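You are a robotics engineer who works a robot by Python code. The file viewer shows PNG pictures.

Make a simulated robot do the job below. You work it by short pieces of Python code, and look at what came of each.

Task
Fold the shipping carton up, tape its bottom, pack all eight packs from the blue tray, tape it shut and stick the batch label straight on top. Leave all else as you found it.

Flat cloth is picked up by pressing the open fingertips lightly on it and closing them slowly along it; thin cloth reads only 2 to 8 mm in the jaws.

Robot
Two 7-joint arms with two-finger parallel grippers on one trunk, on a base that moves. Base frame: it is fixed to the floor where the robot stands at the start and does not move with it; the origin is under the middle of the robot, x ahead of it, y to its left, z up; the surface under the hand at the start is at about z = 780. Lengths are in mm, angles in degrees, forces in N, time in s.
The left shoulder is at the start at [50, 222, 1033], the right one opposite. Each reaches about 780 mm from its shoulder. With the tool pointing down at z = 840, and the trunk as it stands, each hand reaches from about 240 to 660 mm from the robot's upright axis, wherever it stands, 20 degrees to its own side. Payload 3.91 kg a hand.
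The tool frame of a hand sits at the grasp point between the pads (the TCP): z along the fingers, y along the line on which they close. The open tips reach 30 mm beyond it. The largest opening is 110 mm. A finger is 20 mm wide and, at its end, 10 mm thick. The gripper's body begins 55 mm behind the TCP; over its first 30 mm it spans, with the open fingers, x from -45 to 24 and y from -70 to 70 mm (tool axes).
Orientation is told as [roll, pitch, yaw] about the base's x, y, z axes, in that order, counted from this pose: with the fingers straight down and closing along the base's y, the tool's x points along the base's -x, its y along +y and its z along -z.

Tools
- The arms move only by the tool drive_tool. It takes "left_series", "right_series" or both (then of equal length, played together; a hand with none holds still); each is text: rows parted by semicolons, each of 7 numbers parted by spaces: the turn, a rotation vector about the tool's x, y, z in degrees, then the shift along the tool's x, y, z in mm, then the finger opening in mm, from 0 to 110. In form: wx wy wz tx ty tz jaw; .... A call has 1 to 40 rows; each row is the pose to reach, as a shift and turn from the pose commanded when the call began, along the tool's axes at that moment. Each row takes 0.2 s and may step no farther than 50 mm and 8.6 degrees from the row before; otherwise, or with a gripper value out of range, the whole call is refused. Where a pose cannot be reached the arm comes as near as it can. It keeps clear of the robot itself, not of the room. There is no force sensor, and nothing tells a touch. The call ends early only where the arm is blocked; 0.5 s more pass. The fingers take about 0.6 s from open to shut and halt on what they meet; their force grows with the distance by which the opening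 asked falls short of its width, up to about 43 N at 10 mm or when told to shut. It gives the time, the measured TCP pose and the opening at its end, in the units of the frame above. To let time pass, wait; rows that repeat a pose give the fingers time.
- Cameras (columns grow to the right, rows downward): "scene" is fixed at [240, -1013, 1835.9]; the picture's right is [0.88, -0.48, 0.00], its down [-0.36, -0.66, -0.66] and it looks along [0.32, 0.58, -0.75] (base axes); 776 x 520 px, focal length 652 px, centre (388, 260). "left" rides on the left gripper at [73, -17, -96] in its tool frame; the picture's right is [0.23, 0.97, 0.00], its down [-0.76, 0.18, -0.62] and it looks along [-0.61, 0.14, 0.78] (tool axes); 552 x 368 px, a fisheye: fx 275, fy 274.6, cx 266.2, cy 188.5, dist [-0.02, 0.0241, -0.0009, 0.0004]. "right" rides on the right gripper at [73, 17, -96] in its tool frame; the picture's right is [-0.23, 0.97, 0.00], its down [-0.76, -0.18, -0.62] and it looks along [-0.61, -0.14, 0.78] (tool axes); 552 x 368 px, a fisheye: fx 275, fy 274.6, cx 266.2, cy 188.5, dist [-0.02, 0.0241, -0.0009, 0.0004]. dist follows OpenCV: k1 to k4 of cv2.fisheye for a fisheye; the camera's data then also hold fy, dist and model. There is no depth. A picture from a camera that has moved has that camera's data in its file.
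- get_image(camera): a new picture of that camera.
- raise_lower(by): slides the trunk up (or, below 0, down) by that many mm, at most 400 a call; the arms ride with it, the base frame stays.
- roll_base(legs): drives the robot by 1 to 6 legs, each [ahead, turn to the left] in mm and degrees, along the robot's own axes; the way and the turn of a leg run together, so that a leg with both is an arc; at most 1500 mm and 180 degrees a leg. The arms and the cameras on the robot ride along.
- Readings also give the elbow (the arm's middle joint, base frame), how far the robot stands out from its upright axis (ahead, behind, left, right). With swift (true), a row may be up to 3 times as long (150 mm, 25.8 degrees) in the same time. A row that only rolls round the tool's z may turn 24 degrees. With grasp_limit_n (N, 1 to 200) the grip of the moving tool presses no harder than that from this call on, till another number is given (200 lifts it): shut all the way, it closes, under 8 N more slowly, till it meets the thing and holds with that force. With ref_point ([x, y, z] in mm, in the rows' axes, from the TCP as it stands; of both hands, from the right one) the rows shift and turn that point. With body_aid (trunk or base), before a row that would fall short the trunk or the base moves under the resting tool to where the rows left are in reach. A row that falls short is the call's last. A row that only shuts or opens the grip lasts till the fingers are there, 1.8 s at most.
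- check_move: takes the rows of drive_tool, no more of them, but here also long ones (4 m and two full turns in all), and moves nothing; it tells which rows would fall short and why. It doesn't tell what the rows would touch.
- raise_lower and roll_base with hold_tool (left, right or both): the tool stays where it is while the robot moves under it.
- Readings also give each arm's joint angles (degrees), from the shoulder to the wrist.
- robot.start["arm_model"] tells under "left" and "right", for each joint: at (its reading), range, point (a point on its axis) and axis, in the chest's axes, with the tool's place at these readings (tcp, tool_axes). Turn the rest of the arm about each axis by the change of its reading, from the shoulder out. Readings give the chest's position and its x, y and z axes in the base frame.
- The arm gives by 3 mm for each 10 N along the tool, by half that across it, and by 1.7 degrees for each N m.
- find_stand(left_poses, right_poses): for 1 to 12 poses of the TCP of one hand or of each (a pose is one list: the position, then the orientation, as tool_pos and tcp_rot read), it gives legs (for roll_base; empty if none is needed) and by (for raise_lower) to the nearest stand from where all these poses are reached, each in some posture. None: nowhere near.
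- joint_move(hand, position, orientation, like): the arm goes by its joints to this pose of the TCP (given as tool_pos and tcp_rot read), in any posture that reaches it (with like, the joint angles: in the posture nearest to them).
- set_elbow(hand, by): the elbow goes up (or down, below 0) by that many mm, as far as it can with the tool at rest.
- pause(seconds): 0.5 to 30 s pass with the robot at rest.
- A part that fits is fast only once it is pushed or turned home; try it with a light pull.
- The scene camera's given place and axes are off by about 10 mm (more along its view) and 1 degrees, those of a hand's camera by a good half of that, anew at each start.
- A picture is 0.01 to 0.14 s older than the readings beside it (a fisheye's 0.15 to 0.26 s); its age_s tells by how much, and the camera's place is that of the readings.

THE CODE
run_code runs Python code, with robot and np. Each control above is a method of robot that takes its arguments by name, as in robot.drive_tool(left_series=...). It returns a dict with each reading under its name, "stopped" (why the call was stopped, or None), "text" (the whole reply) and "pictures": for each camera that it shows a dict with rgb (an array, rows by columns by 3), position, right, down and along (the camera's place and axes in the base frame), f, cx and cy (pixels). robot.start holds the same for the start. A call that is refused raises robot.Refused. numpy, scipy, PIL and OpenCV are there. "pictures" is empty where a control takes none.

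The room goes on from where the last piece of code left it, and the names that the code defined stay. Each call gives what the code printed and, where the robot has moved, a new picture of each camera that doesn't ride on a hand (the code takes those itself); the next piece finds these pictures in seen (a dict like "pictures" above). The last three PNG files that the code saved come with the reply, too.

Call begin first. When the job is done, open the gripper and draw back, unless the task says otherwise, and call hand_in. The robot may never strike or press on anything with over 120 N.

Request:
begin()

```text
The code runs in /workdir/runs/start0.
time: 0.0
left_tool_pos: [397.8, 66.9, 1033.7]
left_tcp_rot: [-0.1, -0.1, 0.0]
left_width: 109.9
left_joint angles: [105.3, 23.1, -72.6, 94.7, -72.9, 111.4, -103.0]
left_elbow: [320.3, 319.5, 1115.7]
right_tool_pos: [375.3, -273.6, 1031.8]
right_tcp_rot: [0.1, 0.1, 0.1]
right_width: 109.9
right_joint angles: [-18.2, 133.9, 33.6, 107.1, -48.2, 85.4, -144.5]
right_elbow: [134.5, -426.9, 1232.0]
trunk travel left (down, up): [-275.0, 207.0]
robot x, y, heading: [1.9, 1.8, 0.1]
stands out: [443.0, 293.0, 387.0, 504.0]
chest position: [0.1, 0.3, 1033.5]
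chest axes: [[1.0, 0.0, 0.0], [0.0, 1.0, 0.0], [0.0, 0.0, 1.0]]
at 0 s; pictures: scene
```

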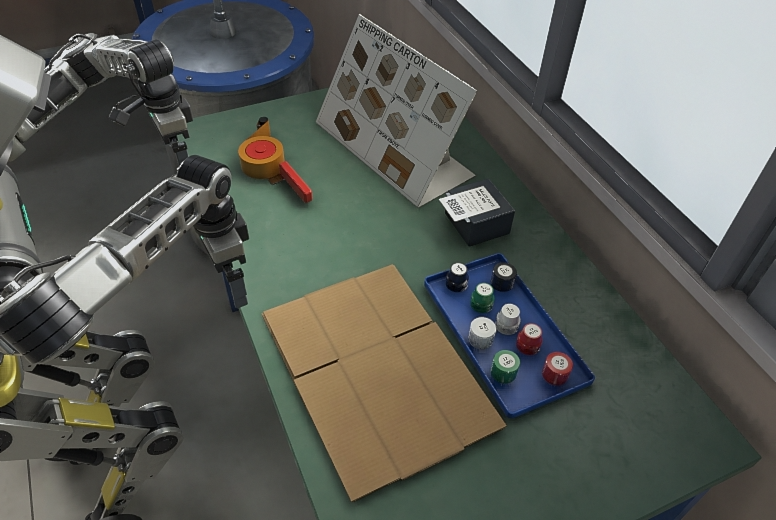

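```python
import numpy as np, cv2, json
from PIL import Image
print(robot.start.keys())
print({k:v for k,v in robot.start.items() if k not in('pictures',)})
r=robot.get_image(camera='scene'); p=r['pictures']['scene']
print({k:v for k,v in p.items() if k!='rgb'})
im=Image.fromarray(p['rgb']); im.crop((300,0,500,220)).resize((1200,1320),Image.LANCZOS).save('a.png')
for c in ['left','right']:
    r=robot.get_image(camera=c); p=r['pictures'][c]
    print({k:v for k,v in p.items() if k!='rgb'})
    Image.fromarray(p['rgb']).resize((1104,736),Image.LANCZOS).save(c+'.png')
```

```text
dict_keys(['stopped', 'text', 'time', 'left_tool_pos', 'left_tcp_rot', 'left_width', 'left_joint angles', 'left_elbow', 'right_tool_pos', 'right_tcp_rot', 'right_width', 'right_joint angles', 'right_elbow', 'trunk travel left (down, up)', 'robot x, y, heading', 'stands out', 'chest position', 'chest axes', 'pictures', 'arm_model'])
{'stopped': None, 'text': 'time: 0.0\nleft_tool_pos: [397.8, 66.9, 1033.7]\nleft_tcp_rot: [-0.1, -0.1, 0.0]\nleft_width: 109.9\nleft_joint angles: [105.3, 23.1, -72.6, 94.7, -72.9, 111.4, -103.0]\nleft_elbow: [320.3, 319.5, 1115.7]\nright_tool_pos: [375.3, -273.6, 1031.8]\nright_tcp_rot: [0.1, 0.1, 0.1]\nright_width: 109.9\nright_joint angles: [-18.2, 133.9, 33.6, 107.1, -48.2, 85.4, -144.5]\nright_elbow: [134.5, -426.9, 1232.0]\ntrunk travel left (down, up): [-275.0, 207.0]\nrobot x, y, heading: [1.9, 1.8, 0.1]\nstands out: [443.0, 293.0, 387.0, 504.0]\nchest position: [0.1, 0.3, 1033.5]\nchest axes: [[1.0, 0.0, 0.0], [0.0, 1.0, 0.0], [0.0, 0.0, 1.0]]', 'time': 0.0, 'left_tool_pos': [397.8, 66.9, 1033.7], 'left_tcp_rot': [-0.1, -0.1, 0.0], 'left_width': 109.9, 'left_joint angles': [105.3, 23.1, -72.6, 94.7, -72.9, 111.4, -103.0], 'left_elbow': [320.3, 319.5, 1115.7],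 'right_tool_pos': [375.3, -273.6, 1031.8], 'right_tcp_rot': [0.1, 0.1, 0.1], 'right_width': 109.9, 'right_joint angles': [-18.2, 133.9, 33.6, 107.1, -48.2, 85.4, -144.5], 'right_elbow': [134.5, -426.9, 1232.0], 'trunk travel left (down, up)': [-275.0, 207.0], 'robot x, y, heading': [1.9, 1.8, 0.1], 'stands out': [443.0, 293.0, 387.0, 504.0], 'chest position': [0.1, 0.3, 1033.5], 'chest axes': [[1.0, 0.0, 0.0], [0.0, 1.0, 0.0], [0.0, 0.0, 1.0]], 'arm_model': {'left': {'at': [105.28, 23.06, -72.62, 94.7, -72.91, 111.41, -102.96], 'range': [[-66.0, 170.0], [-23.0, 147.0], [-147.0, 147.0], [2.0, 144.0], [-164.0, 164.0], [-115.0, 115.0], [-172.0, 172.0]], 'point': [[50.0, 157.8, 0.0], [50.0, 222.2, 0.0], [129.2, 257.2, 21.6], [319.8, 321.3, 79.9], [357.1, 244.0, 119.0], [397.9, 66.4, 190.6], [397.9, 66.3, 135.6]], 'axis': [[0.0, -1.0, 0.0], [-0.2635, 0.0, 0.9647], [-0.8875, -0.3918, -0.2424], [0.3644, -0.2748, -0.8898], [-0.2083, 0.9072, -0.3655], [0.9747, 0.2237, -0.0002], [0.0001, 0.0006, 1.0]], 'slides': [False, False, False, False, False, False, False], 'tcp': [397.9, 66.3, 0.6], 'tool_axes': [[-1.0, 0.0006, 0.0001], [0.0006, 1.0, -0.0006], [-0.0001, -0.0006, -1.0]]}, 'right': {'at': [-18.22, 133.86, 33.62, 107.07, -48.17, 85.43, -144.54], 'range': [[-66.0, 170.0], [-23.0, 147.0], [-147.0, 147.0], [2.0, 144.0], [-164.0, 164.0], [-115.0, 115.0], [-172.0, 172.0]], 'point': [[50.0, -157.8, 0.0], [50.0, -222.2, 0.0], [69.3, -286.6, 58.8], [132.8, -429.2, 198.2], [217.1, -387.4, 204.2], [376.1, -274.1, 188.6], [376.1, -274.0, 133.6]], 'axis': [[0.0, -1.0, 0.0], [-0.9498, 0.0, 0.3127], [0.2167, -0.7211, 0.6581], [-0.3382, 0.5769, 0.7435], [0.8118, 0.5785, -0.0796], [-0.5802, 0.8144, 0.0011], [-0.0006, 0.0009, -1.0]], 'slides': [False, False, False, False, False, False, False],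 'tcp': [376.0, -273.9, -1.4], 'tool_axes': [[-1.0, -0.0001, 0.0006], [-0.0001, 1.0, 0.0009], [-0.0006, 0.0009, -1.0]]}}}
{'position': array([  240. , -1013. ,  1835.9]), 'right': array([ 0.8757, -0.4828,  0.    ]), 'down': array([-0.3615, -0.6558, -0.6628]), 'along': array([ 0.32  ,  0.5804, -0.7488]), 'f': 651.9, 'cx': 388.0, 'cy': 260.0, 'age_s': 0.089}
{'position': array([ 326.4,   48.9, 1129.2]), 'right': array([-0.227 ,  0.9739, -0.    ]), 'down': array([0.7616, 0.1776, 0.6232]), 'along': array([ 0.607 ,  0.1415, -0.782 ]), 'f': 275.0, 'cx': 266.2, 'cy': 188.5, 'fy': 274.6, 'dist': array([-0.02  ,  0.0241, -0.0009,  0.0004]), 'model': 'fisheye', 'age_s': 0.221}
{'position': array([ 302.8, -256.4, 1127.1]), 'right': array([2.253e-01, 9.743e-01, 8.000e-04]), 'down': array([ 0.7629, -0.177 ,  0.6219]), 'along': array([ 0.606 , -0.1395, -0.7832]), 'f': 275.0, 'cx': 266.2, 'cy': 188.5, 'fy': 274.6, 'dist': array([-0.02  ,  0.0241, -0.0009,  0.0004]), 'model': 'fisheye', 'age_s': 0.21}
at 0 s; pictures: a.png, left.png, right.png
```

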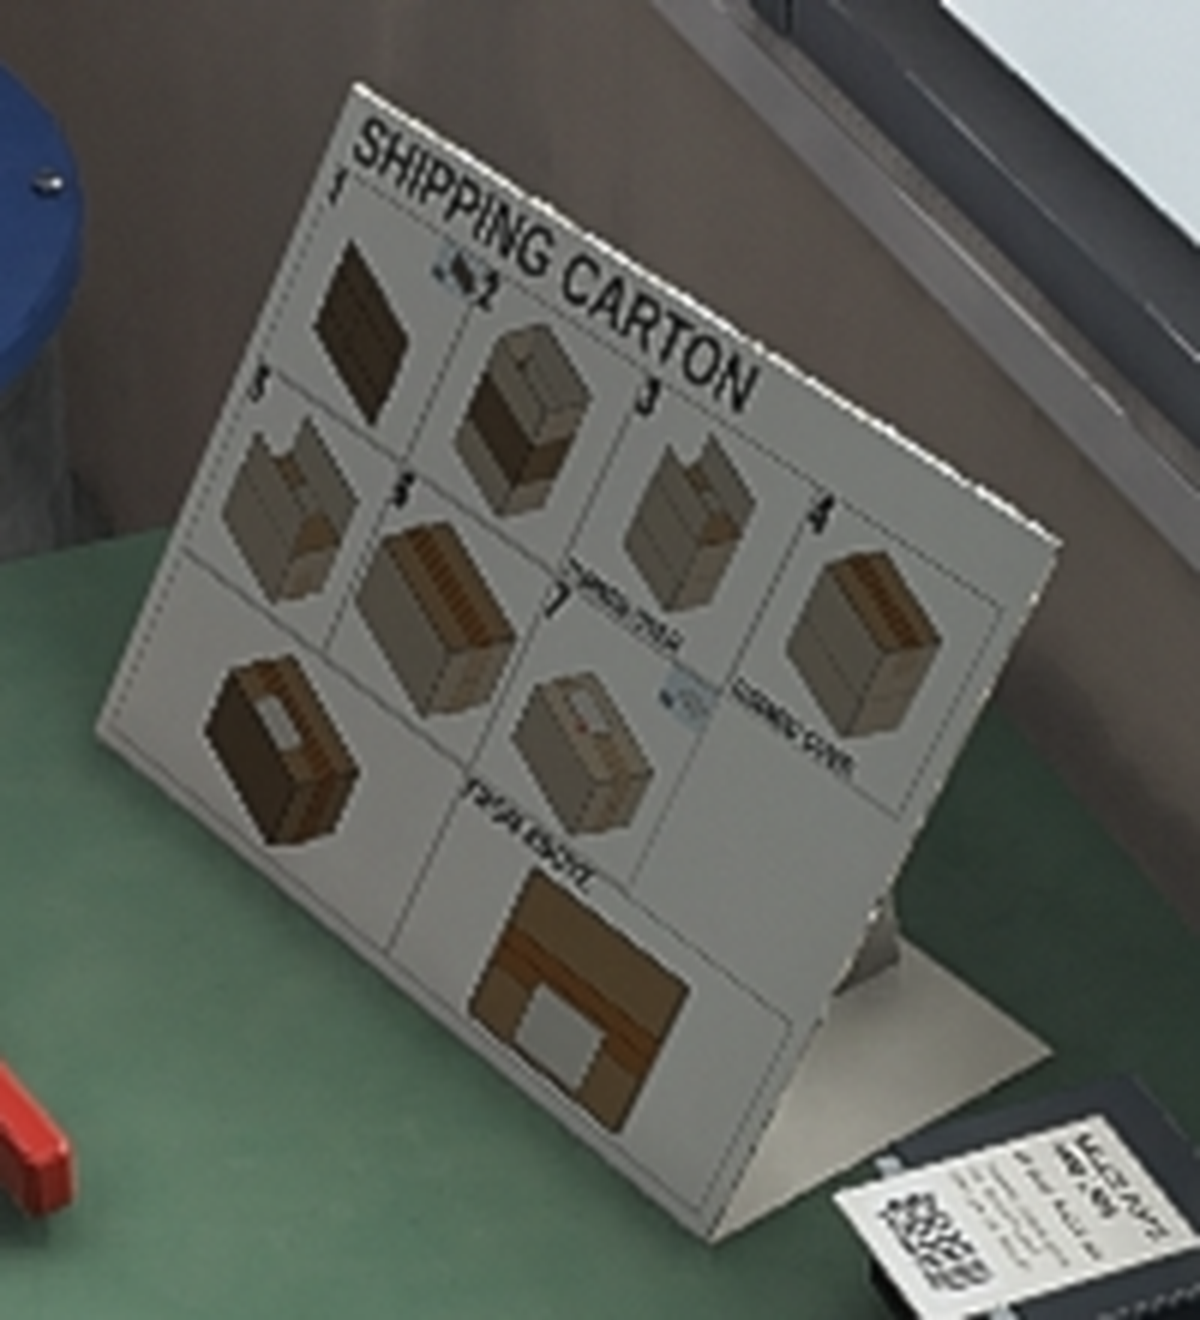

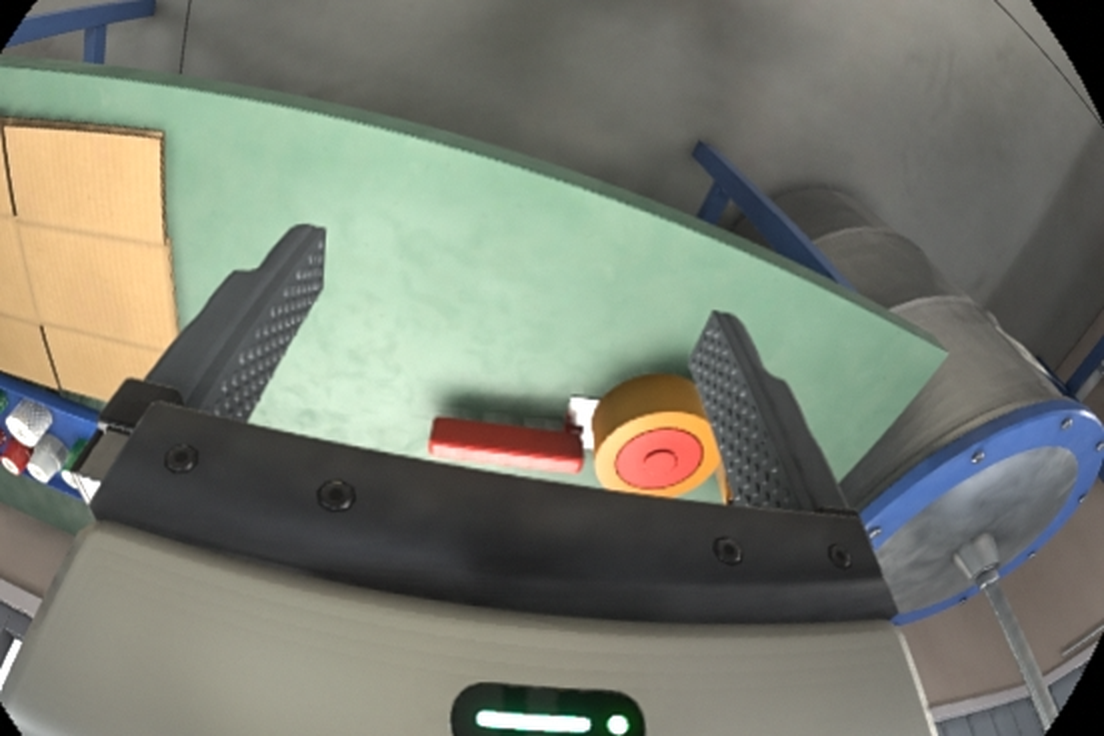

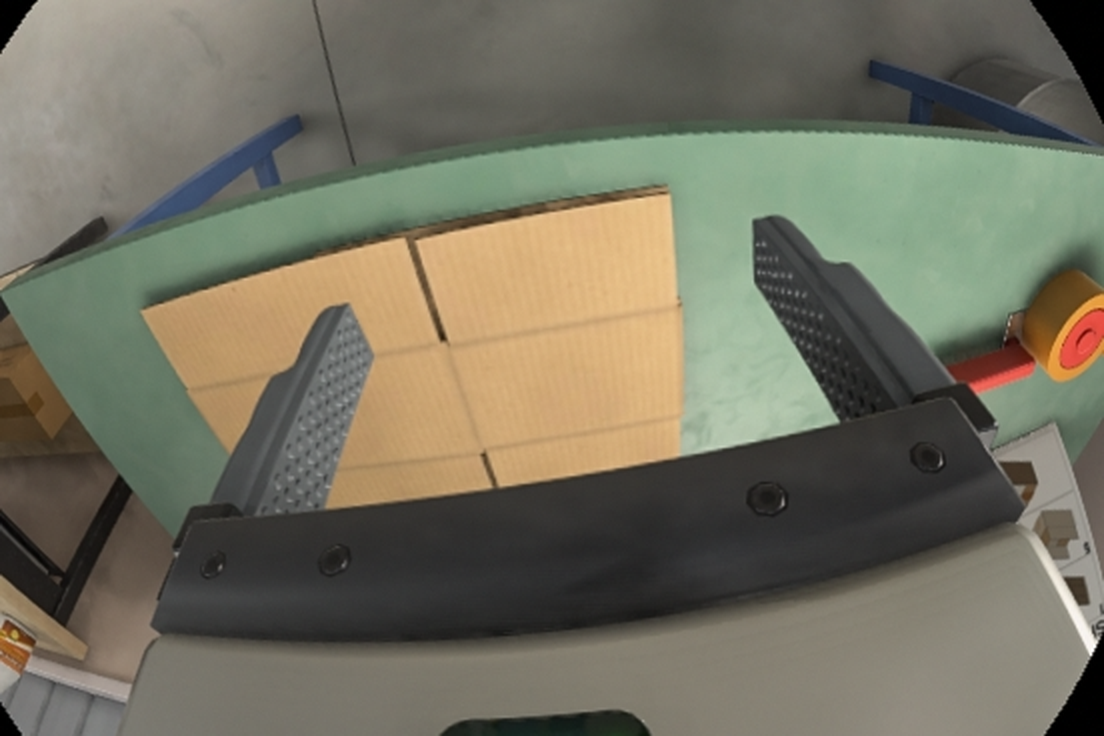

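```python
import time
lib = r'''
import numpy as np, cv2, time
from PIL import Image, ImageDraw
from scipy.spatial.transform import Rotation as Rot, Slerp
R0=np.diag([-1.,1,-1])
def rpy2R(rpy): return Rot.from_euler('xyz',rpy,degrees=True).as_matrix()@R0
def R2rpy(R): return Rot.from_matrix(R@R0.T).as_euler('xyz',degrees=True)
def unit(v): v=np.array(v,float); return v/np.linalg.norm(v)
def Raxes(z,y):
    z=unit(z); y=np.array(y,float); y=unit(y-z*(y@z)); x=np.cross(y,z); return np.c_[x,y,z]
def Rzx(z,x):
    z=unit(z); x=np.array(x,float); x=unit(x-z*(x@z)); y=np.cross(z,x); return np.c_[x,y,z]
def rotm(axis,deg): return Rot.from_rotvec(unit(axis)*np.radians(deg)).as_matrix()
def ray(p,u,v):
    if p.get('model')=='fisheye':
        K=np.array([[p['f'],0,p['cx']],[0,p['fy'],p['cy']],[0,0,1.]])
        x=(u-p['cx'])/p['f']; y=(v-p['cy'])/p['fy']; td=np.hypot(x,y); k=p['dist']; t=td
        for _ in range(20):
            t=t-(t*(1+k[0]*t**2+k[1]*t**4+k[2]*t**6+k[3]*t**8)-td)/(1+3*k[0]*t**2+5*k[1]*t**4+7*k[2]*t**6+9*k[3]*t**8)
        s=np.sin(t)/max(td,1e-9); d=np.array([x*s,y*s,np.cos(t)])
    else: d=unit([(u-p['cx'])/p['f'],(v-p['cy'])/p['f'],1])
    return unit(d[0]*p['right']+d[1]*p['down']+d[2]*p['along'])
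def hit(p,u,v,z=780):
    d=ray(p,u,v); o=p['position']; return o+d*(z-o[2])/d[2]
def hitp(p,u,v,P0,n):
    d=ray(p,u,v); o=p['position']; n=np.array(n,float); return o+d*((np.array(P0)-o)@n)/(d@n)
def proj(p,P):
    P=np.atleast_2d(np.array(P,float))-p['position']
    x=P@p['right']; y=P@p['down']; z=P@p['along']
    if p.get('model')=='fisheye':
        r=np.hypot(x,y); t=np.arctan2(r,z); k=p['dist']; td=t*(1+k[0]*t**2+k[1]*t**4+k[2]*t**6+k[3]*t**8)
        s=td/np.maximum(r,1e-9); o=np.c_[p['cx']+p['f']*x*s,p['cy']+p['fy']*y*s]
    else: o=np.c_[p['cx']+p['f']*x/z,p['cy']+p['f']*y/z]
    return o if len(o)>1 else o[0]
def tri(obs):
    A=np.zeros((3,3)); b=np.zeros(3)
    for p,u,v in obs:
        d=ray(p,u,v); M=np.eye(3)-np.outer(d,d); A+=M; b+=M@p['position']
    X=np.linalg.solve(A,b)
    res=[float(np.linalg.norm(np.cross(X-p['position'],ray(p,u,v)))) for p,u,v in obs]
    return X,np.round(res,1)
def crop(p,box,s,name,grid=0):
    im=Image.fromarray(p['rgb'] if isinstance(p,dict) else p).crop(box); im=im.resize((int(im.width*s),int(im.height*s)),Image.BICUBIC)
    if grid:
        d=ImageDraw.Draw(im)
        for u in range(-(-box[0]//grid)*grid,box[2],grid):
            x=(u-box[0]+.5)*s; d.line([x,0,x,8],fill=(255,255,0)); d.text((x+2,8),str(u),fill=(255,255,0))
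            for v in range(-(-box[1]//grid)*grid,box[3],grid):
                y=(v-box[1]+.5)*s; d.line([x-2,y,x+2,y],fill=(0,255,255)); d.line([x,y-2,x,y+2],fill=(0,255,255))
        for v in range(-(-box[1]//grid)*grid,box[3],grid):
            y=(v-box[1]+.5)*s; d.line([0,y,8,y],fill=(255,255,0)); d.text((10,y-4),str(v),fill=(255,255,0))
    im.save(name)
def rays_of_grid(p,P):
    uv=proj(p,P.reshape(-1,3)).astype(np.float32); sh=P.shape[:2]
    return cv2.remap(p['rgb'],uv[:,0].reshape(sh),uv[:,1].reshape(sh),cv2.INTER_CUBIC)
def virt(p,target,fov=60,W=1000,H=750,up=(0,0,1),name=None):
    a=unit(np.array(target,float)-p['position']); r=unit(np.cross(a,up)); d=np.cross(a,r); f=W/2/np.tan(np.radians(fov/2))
    U,V=np.meshgrid(np.arange(W)-W/2,np.arange(H)-H/2)
    P=p['position']+(a*f+U[...,None]*r+V[...,None]*d)
    q=dict(rgb=rays_of_grid(p,P),position=p['position'],right=r,down=d,along=a,f=f,cx=W/2,cy=H/2)
    if name: Image.fromarray(q['rgb']).save(name)
    return q
def ortho(p,z,xr,yr,s=2,name=None,grid=50):
    # picture: up=+x, left=+y
    xs=np.arange(xr[1],xr[0],-1/s); ys=np.arange(yr[1],yr[0],-1/s)
    Y,X=np.meshgrid(ys,xs); P=np.stack([X,Y,np.full_like(X,z)],-1)
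    im=Image.fromarray(rays_of_grid(p,P)); d=ImageDraw.Draw(im)
    if grid:
        for x in range(int(-(-xr[0]//grid)*grid),int(xr[1]),grid):
            v=(xr[1]-x)*s; d.text((2,v-5),str(x),fill=(255,255,0))
            for y in range(int(-(-yr[0]//grid)*grid),int(yr[1]),grid):
                u=(yr[1]-y)*s; d.line([u-3,v,u+3,v],fill=(0,255,255)); d.line([u,v-3,u,v+3],fill=(0,255,255))
        for y in range(int(-(-yr[0]//grid)*grid),int(yr[1]),grid):
            d.text(((yr[1]-y)*s-10,2),str(y),fill=(255,255,0))
    if name: im.save(name)
    return np.array(im)
'''
open('lib.py','w').write(lib); exec(lib)
np.set_printoptions(precision=1,suppress=True,linewidth=160)
S0=robot.get_image(camera='scene')['pictures']['scene']
ortho(S0,783,(250,1050),(-850,550),1.1,'a.png')
crop(S0,(220,100,340,220),8,'b.png',20)
crop(S0,(410,170,610,430),5,'c.png',20)
```

```text
at 0 s; pictures: a.png, b.png, c.png
```

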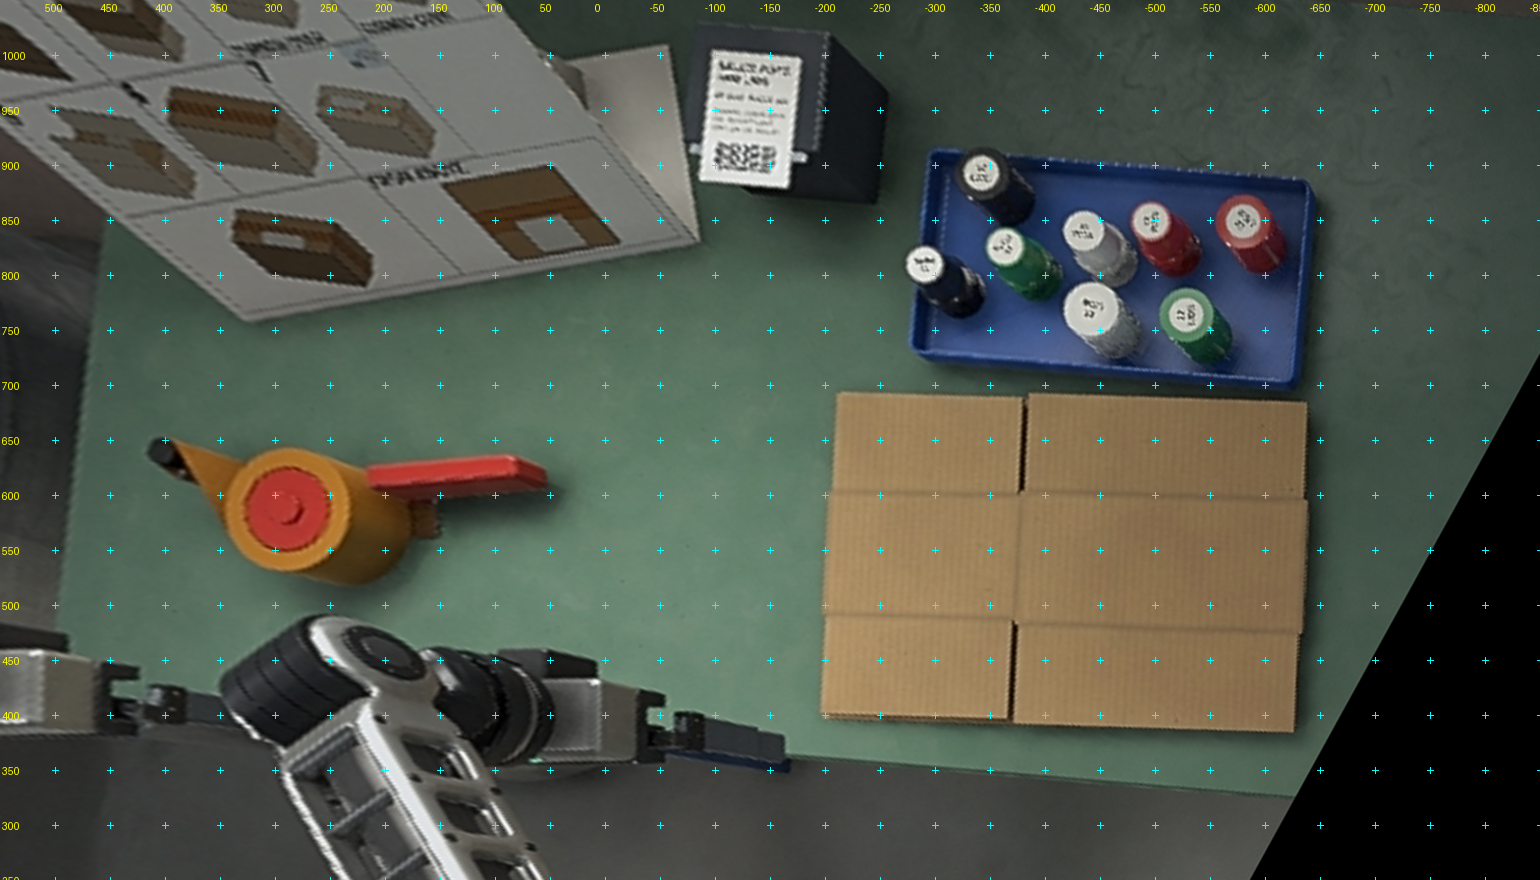

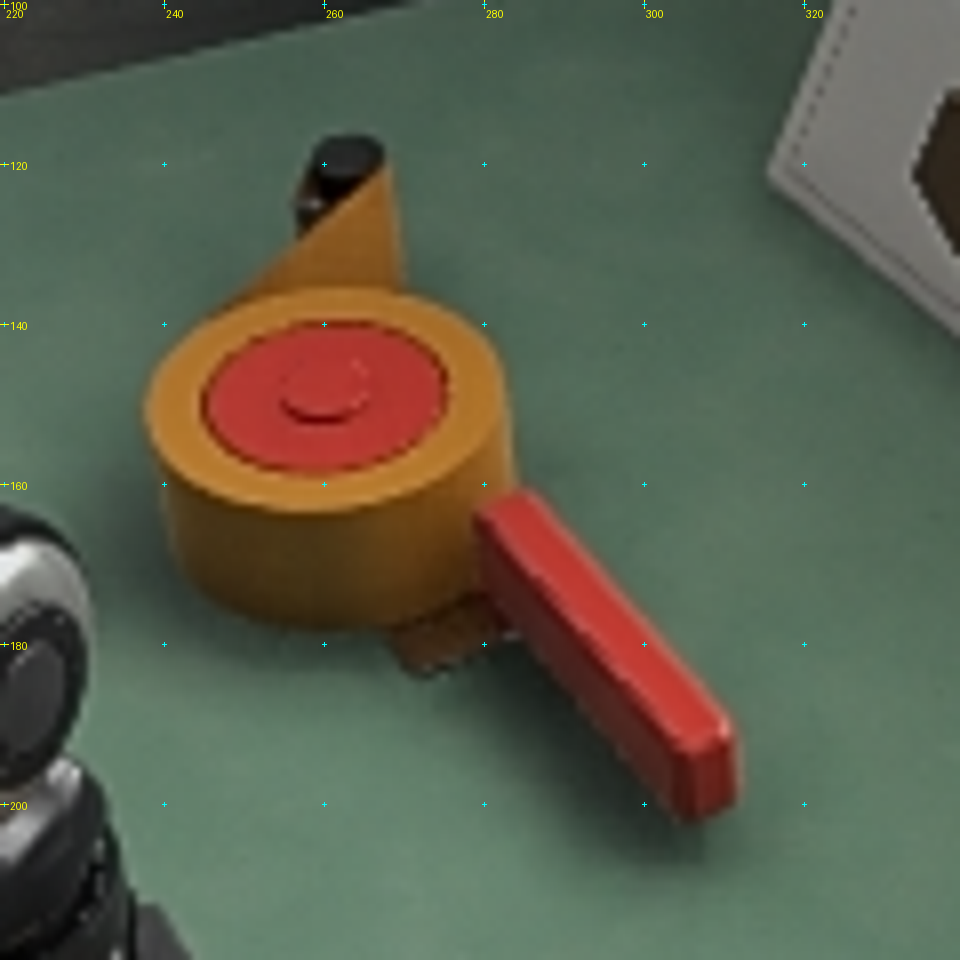

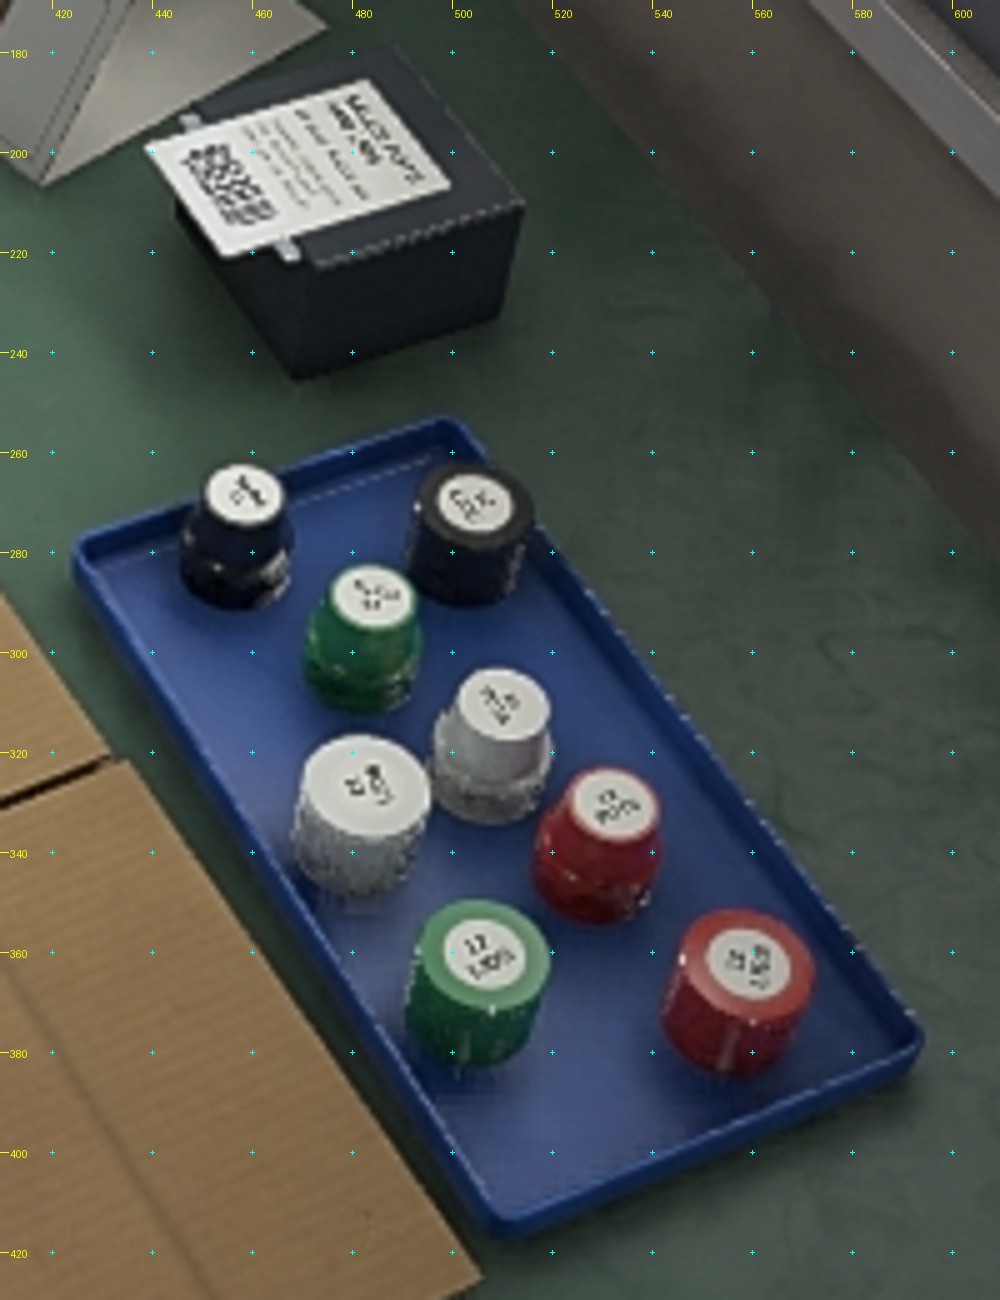

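```python
lib2 = r'''
ST={}; CMD={}; JAW={}
def upd(r):
    for k,v in r.items():
        if k not in('pictures','text'): ST[k]=v
def meas(h): return np.array(ST[h+'_tool_pos'],float), rpy2R(ST[h+'_tcp_rot'])
def sync(*hs):
    for h in (hs or ('left','right')): CMD[h]=meas(h)
def show(*hs):
    for h in (hs or ('left','right')):
        p,R=meas(h); cp,cR=CMD[h]
        e=Rot.from_matrix(R@cR.T).as_rotvec(degrees=True)
        print(h[0].upper(),'p',p,'rpy',np.array(ST[h+'_tcp_rot']),'w',ST[h+'_width'],'err',p-cp,e,'q',np.round(ST[h+'_joint angles']).astype(int),'elb',np.round(ST[h+'_elbow']).astype(int))
def ang(Ra,Rb): return np.degrees(Rot.from_matrix(Ra.T@Rb).magnitude())
def nsteps(a,b,v,w):
    return max(1,int(np.ceil(np.linalg.norm(b[0]-a[0])/v-1e-6)),int(np.ceil(ang(a[1],b[1])/w-1e-6)))
def interp(a,b,n):
    rv=Rot.from_matrix(a[1].T@b[1]).as_rotvec()
    return [(a[0]+(b[0]-a[0])*t, a[1]@Rot.from_rotvec(rv*t).as_matrix(), a[2]+(b[2]-a[2])*t) for t in np.arange(1,n+1)/n]
def rows(h,poses):
    p0,Rc=CMD[h]; out=[]
    for p,R,j in poses:
        rv=Rot.from_matrix(Rc.T@R).as_rotvec(degrees=True); t=Rc.T@(p-p0)
        out.append(' '.join('%.3f'%x for x in [*rv,*t,min(110,max(0,j))]))
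    return '; '.join(out)
def play(L=None,Rr=None,quiet=False,**kw):
    D={h:P for h,P in(('left',L),('right',Rr)) if P}
    n=max(len(P) for P in D.values())
    for h in D: D[h]=list(D[h])+[D[h][-1]]*(n-len(D[h]))
    i=0
    while i<n:
        k=min(40,n-i)
        # keep the total turn of a call under 170 deg
        for h in D:
            for m in range(k):
                if ang(CMD[h][1],D[h][i+m][1])>170: k=max(1,m); break
        r=robot.drive_tool(**{h+'_series':rows(h,P[i:i+k]) for h,P in D.items()},**kw); upd(r); ST['last']=r['text']
        for h,P in D.items(): CMD[h]=(P[i+k-1][0].copy(),P[i+k-1][1].copy()); JAW[h]=P[i+k-1][2]
        if r['stopped']:
            print('STOPPED',r['stopped']); print(r['text'][:500]); show(*D); sync(*D); return False
        extra=[l for l in r['text'].split('\n') if l.split(':')[0] not in KNOWN]
        if extra: print('NOTE',extra)
        i+=k
    if not quiet: show(*D)
    return True
KNOWN=set(l.split(':')[0] for l in robot.start['text'].split('\n'))
def cur(h): return (CMD[h][0].copy(),CMD[h][1].copy(),JAW[h])
def fill(a,w):
    w=list(w)+[None]*(3-len(w))
    return (a[0] if w[0] is None else np.array(w[0],float), a[1] if w[1] is None else (rpy2R(w[1]) if np.shape(w[1])==(3,) else np.array(w[1])), a[2] if w[2] is None else w[2])
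def path(h,wps,v=40,w=8,start=None):
    a=start or cur(h); out=[]
    for x in wps:
        b=fill(a,x); out+=interp(a,b,nsteps(a,b,v,w)); a=b
    return out
def go(h,p=None,R=None,j=None,v=40,w=8,**kw):
    P=path(h,[(p,R,j)],v,w)
    return play(P if h=='left' else None,P if h=='right' else None,**kw)
def gos(h,wps,v=40,w=8,**kw):
    P=path(h,wps,v,w)
    return play(P if h=='left' else None,P if h=='right' else None,**kw)
def play1(h,P,**kw): return play(P if h=='left' else None,P if h=='right' else None,**kw)
def rel(h,d,**kw): return go(h,CMD[h][0]+np.array(d,float),**kw)
def path2(wl,wr,v=40,w=8):
    a=cur('left'); b=cur('right'); PL=[];PR=[]
    for x,y in zip(wl,wr):
        a2=fill(a,x); b2=fill(b,y); n=max(nsteps(a,a2,v,w),nsteps(b,b2,v,w))
        PL+=interp(a,a2,n); PR+=interp(b,b2,n); a=a2; b=b2
    return PL,PR
def go2(l,r,v=40,w=8,**kw): return play(*path2([l],[r],v,w),**kw)
def grip(h,j,n=1,**kw):
    a=cur(h); return play1(h,[(a[0],a[1],j)]*n,**kw)
def check(h,wps,start=None):
    a=cur(h); P=[]
    for x in wps:
        a=fill(a,x); P.append(a)
    r=robot.check_move(**{h+'_series':rows(h,P)}); print(r['text']); return r
def jmove(h,p,R,like=None):
    R=rpy2R(R) if np.shape(R)==(3,) else R
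    kw=dict(like=[float(x) for x in like]) if like is not None else {}
    r=robot.joint_move(hand=h,position=[float(x) for x in p],orientation=[float(x) for x in R2rpy(R)],**kw); upd(r)
    if r['stopped']: print('STOPPED',r['stopped'])
    sync(h); show(h)
def roll(legs,**kw):
    r=robot.roll_base(legs=legs,**kw); upd(r); sync(); print(r['stopped'],ST['robot x, y, heading'],ST['stands out'])
def lift(by,**kw):
    r=robot.raise_lower(by=by,**kw); upd(r); sync(); print(r['stopped'],ST['chest position'],ST['trunk travel left (down, up)'])
def elbow(h,by):
    r=robot.set_elbow(hand=h,by=by); upd(r); print(r['stopped']); show(h)
def wait(s=0.5): upd(robot.pause(seconds=s))
PICS=[]
def pic(c,name=None,s=2,flip=False):
    r=robot.get_image(camera=c); p=r['pictures'][c]; p['cam']=c
    if c!='scene': p['tool']=meas(c)
    PICS.append(p)
    if name:
        im=Image.fromarray(p['rgb']); im=im.resize((int(im.width*s),int(im.height*s)),Image.BICUBIC)
        if flip: im=im.rotate(180)
        im.save(name)
    return p
CAMT={'left':np.array([73.,-17,-96]),'right':np.array([73.,17,-96])}
def lookpose(h,cam,target,up=(0,0,1),off=22):
    # tool pose such that the target is seen 'off' deg from tool z towards tool -x; tool -x is about 'up'
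    d=unit(np.array(target,float)-np.array(cam,float)); u=np.array(up,float); u=unit(u-d*(u@d)); o=np.radians(off)
    z=d*np.cos(o)-u*np.sin(o); x=-(u*np.cos(o)+d*np.sin(o)); R=Rzx(z,x)
    return np.array(cam,float)-R@CAMT[h],R
'''
open('lib2.py','w').write(lib2); exec(lib2)
upd(robot.start); sync(); JAW.update(left=110,right=110)
p,R=lookpose('left',(590,110,1010),(850,140,900))
print(p,R2rpy(R))
check('left',[(p,R)])
```

```text
[706.8 140.6 994.2] [  0.  -45.2   6.6]
every row is in reach
at 0 s; pictures: scene
```

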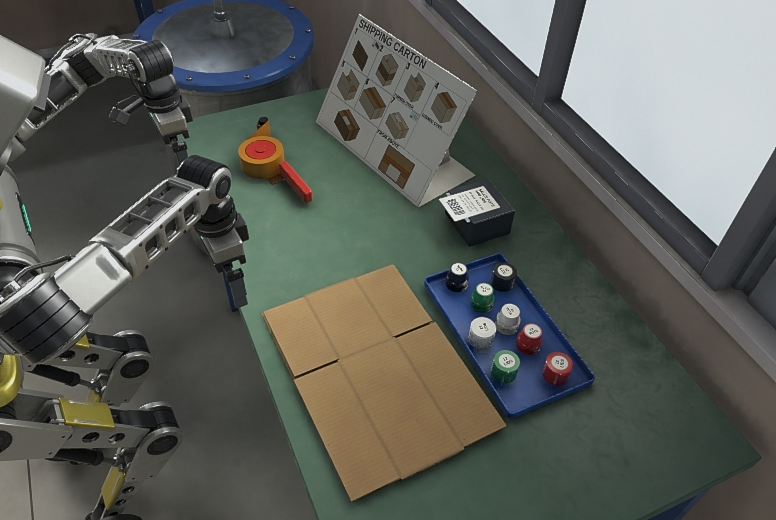

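```python
go('left',p,R)
c1=pic('left','a.png',2.5,True)
virt(c1,(850,140,900),85,1400,1000,name='b.png');
```

```text
NOTE ["left joints allow a turn about the tool's z of: [40.0, -320.0]"]
L p [706.2 140.8 993.3] rpy [  0.6 -45.    6.2] w 109.9 err [-0.6  0.2 -0.9] [0.4 0.2 0. ] q [ 101   16  -92   54 -115   66 -130] elb [ 336  284 1089]
at 2 s; pictures: scene, a.png, b.png
```

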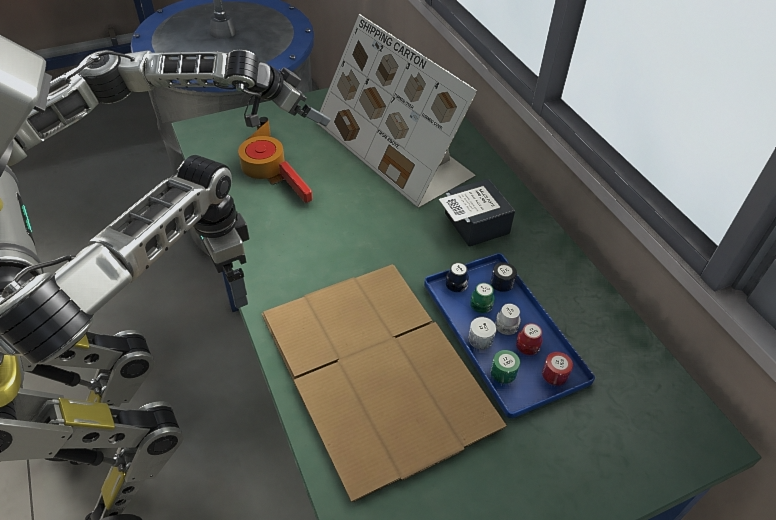

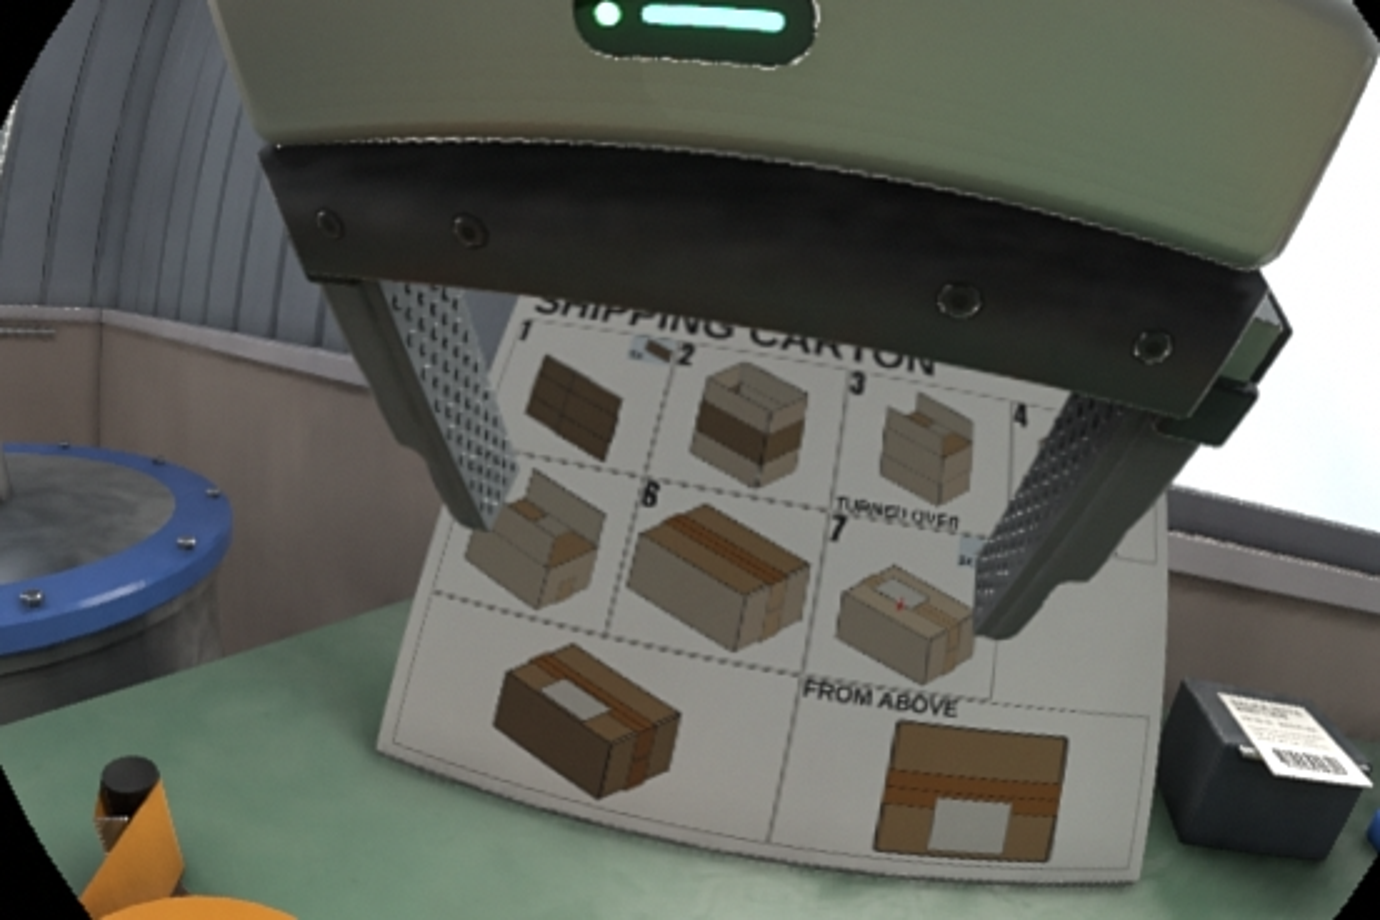

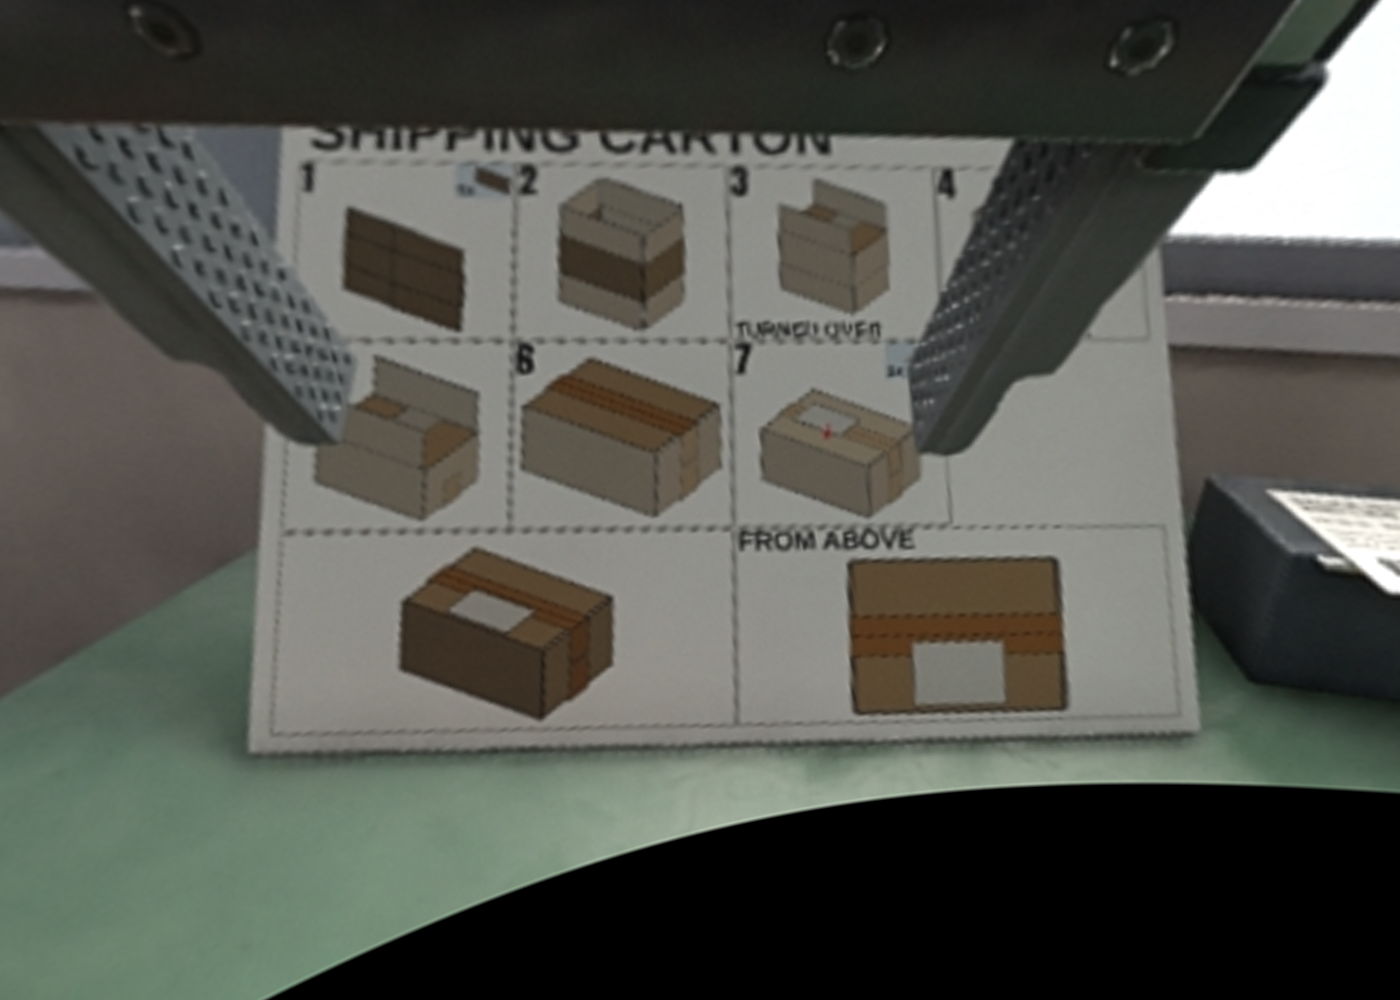

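```python
KNOWN|={"left joints allow a turn about the tool's z of","right joints allow a turn about the tool's z of"}
p,R=lookpose('left',(650,40,1040),(880,50,970),off=20)
print(p)
go('left',p,R)
c2=pic('left')
virt(c2,(880,60,960),80,1400,1000,name='a.png');
p,R=lookpose('left',(520,260,1010),(590,240,800),up=(1,0,0),off=20)
print(p,R2rpy(R))
gos('left',[((620,150,1010),None),(p,R)])
c3=pic('left')
ortho(c3,810,(480,700),(20,420),3.5,'b.png',20);
```

```text
[ 769.7   62.2 1040.7]
NOTE ['left hand out of reach, approached as far as the arm can: row 3 (row 3: the arm is stretched; short by 28.0 mm and 2.0 degrees)']
L p [ 751.9   81.6 1027.5] rpy [  0.  -51.    3.4] w 109.9 err [-17.8  19.4 -13.2] [-0.1  2.1  0.9] q [ 102  -10  -87   10 -111   55 -152] elb [ 333  150 1090]
[590.2 267.6 910.8] [-5.4  1.6 -0.2]
L p [567.8 285.  904.3] rpy [-5.6  3.7  0.8] w 109.9 err [-22.4  17.4  -6.5] [-0.2  2.1  1. ] q [  99   35  -95   55  -77   96 -160] elb [ 302  378 1075]
at 7 s; pictures: scene, a.png, b.png
```

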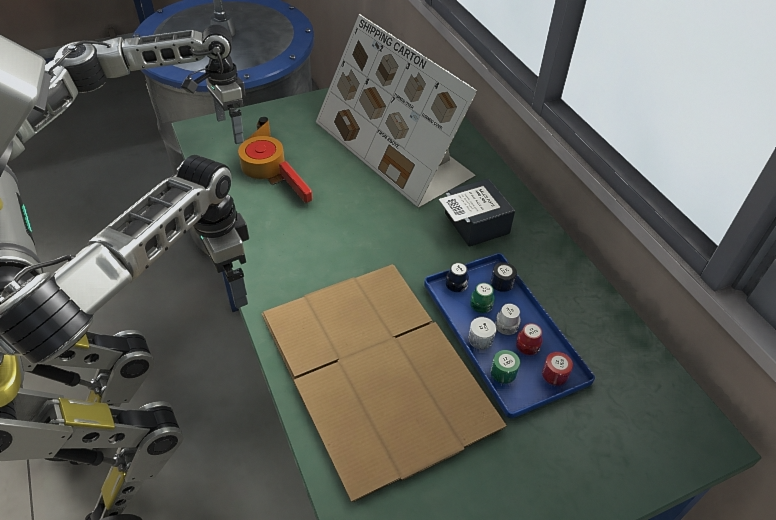

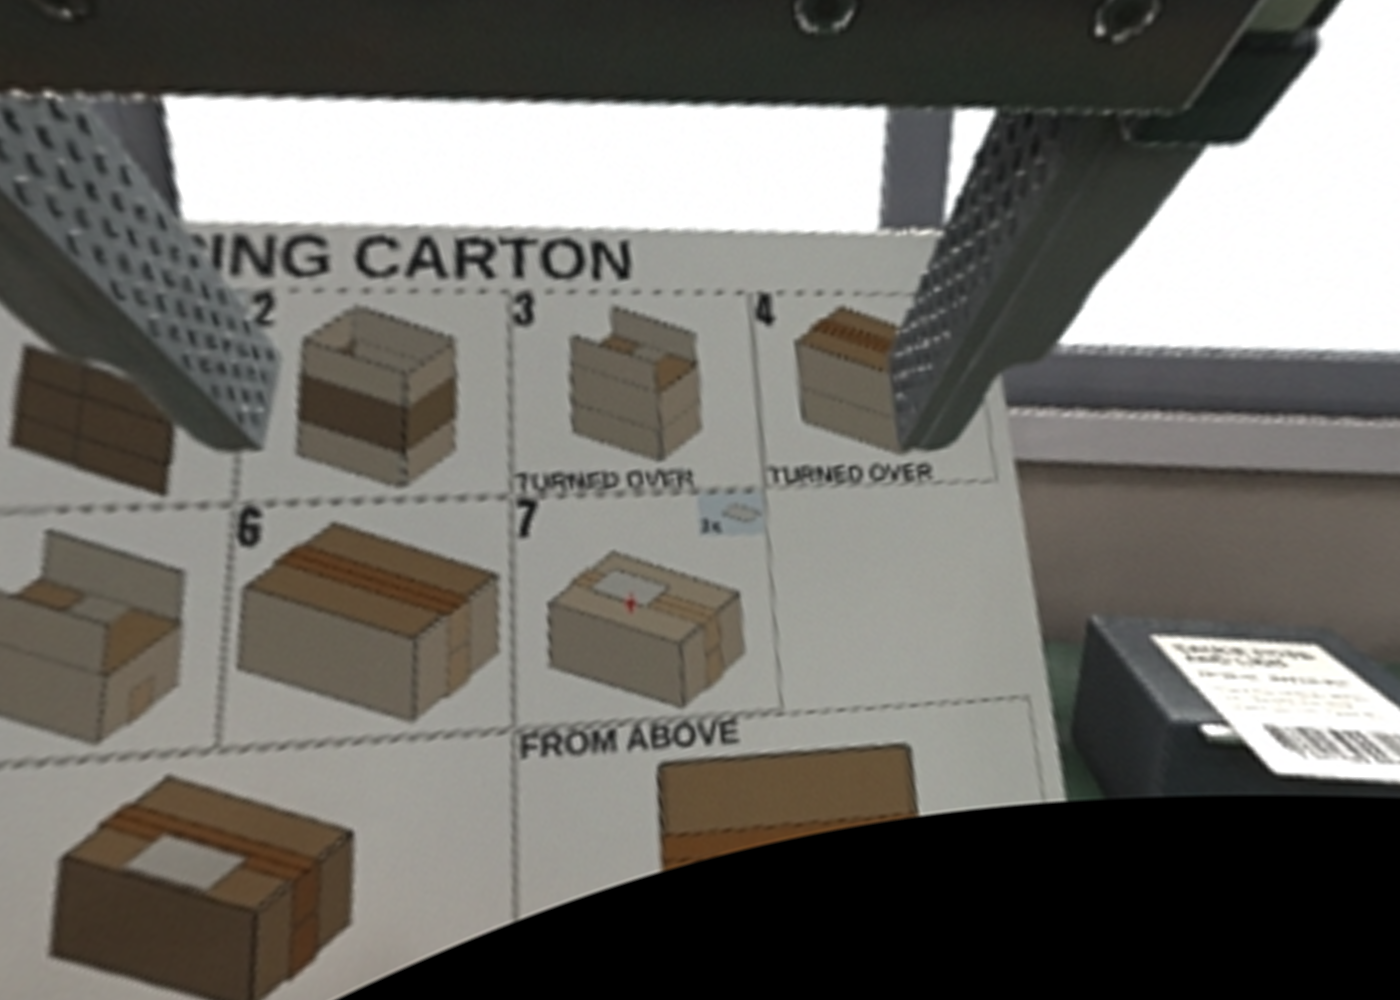

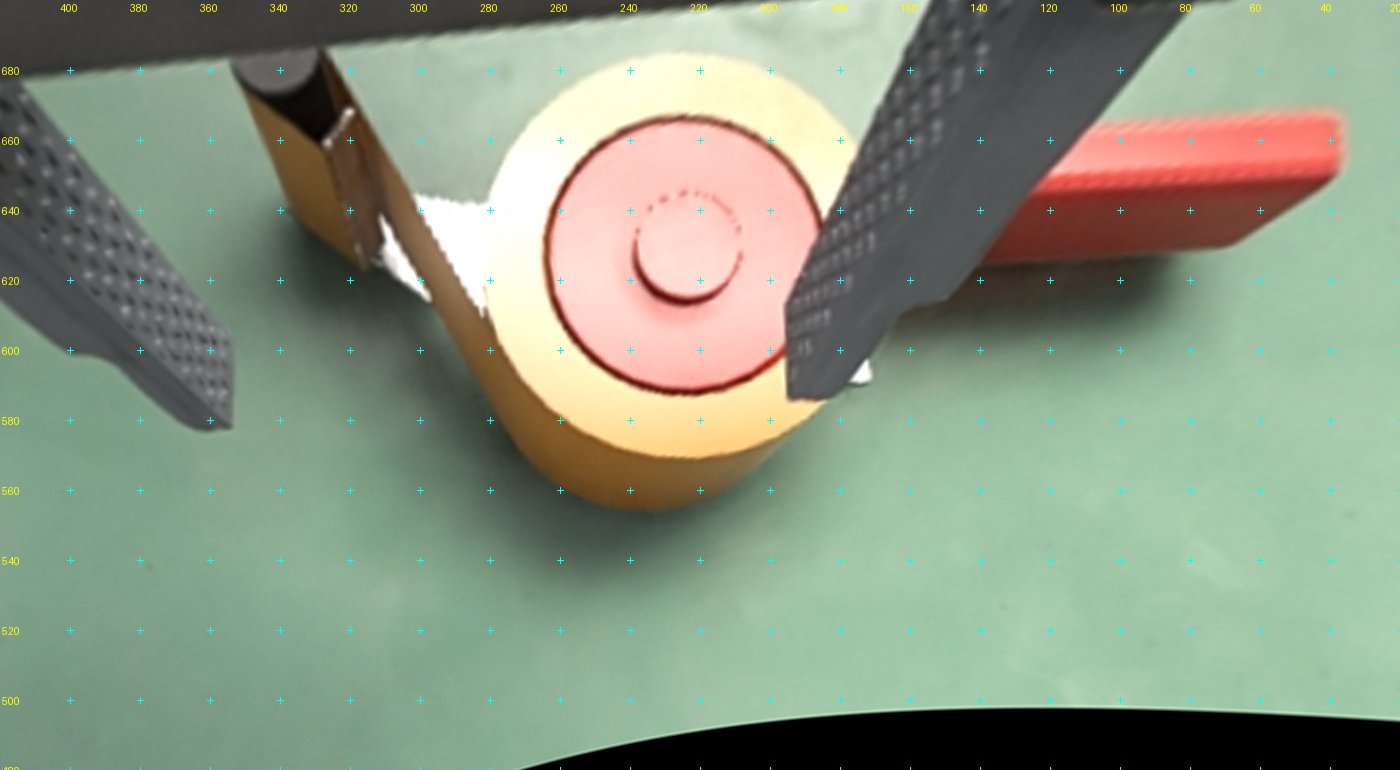

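```python
lib2=lib2.replace("if extra: print('NOTE',extra)","if extra:\n            print('NOTE',extra)\n            if any(('reach' in e or 'short' in e or 'back' in e) for e in extra): show(*D); sync(*D); return False")
lib2=lib2.replace("KNOWN=set(l.split(':')[0] for l in robot.start['text'].split('\\n'))","KNOWN=set(l.split(':')[0] for l in robot.start['text'].split('\\n'))|{\"left joints allow a turn about the tool's z of\",\"right joints allow a turn about the tool's z of\"}")
lib2=lib2.replace("ST={}; CMD={}; JAW={}","").replace("PICS=[]","")
exec(lib2); open('lib2.py','w').write(lib2)
sync()
p,R=lookpose('left',(570,300,1000),(615,290,820),up=(1,0,0),off=20)
print(p,R2rpy(R))
go('left',p,R)
c4=pic('left')
ortho(c4,835,(520,700),(120,400),5,'a.png',20);
p,R=lookpose('left',(500,420,930),(620,310,810),off=20)
print(p,R2rpy(R))
check('left',[(p,R)])
```

```text
[632.6 311.3 896.1] [-3.2  6.  -0.3]
NOTE ['left hand out of reach, approached as far as the arm can: row 2 (row 2: joint 7 at its end (1 is at the shoulder); short by 33.0 mm and 2.0 degrees)']
L p [601.3 297.1 901. ] rpy [-3.9  4.9  0.2] w 109.9 err [-31.3 -14.2   4.9] [-0.7 -1.1  0.6] q [  94   24  -84   30  -90  102 -172] elb [ 329  323 1054]
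[595.5 355.5 890.4] [ -0.  -33.6 -42.5]
left hand would fall short: row 1 (row 1: joint 7 at its end (1 is at the shoulder); short by 52.0 mm and 49.0 degrees; another posture of the arm reaches the last pose; with body_aid the robot looks for a place from which the rows are in reach)
at 8 s; pictures: scene, a.png
```

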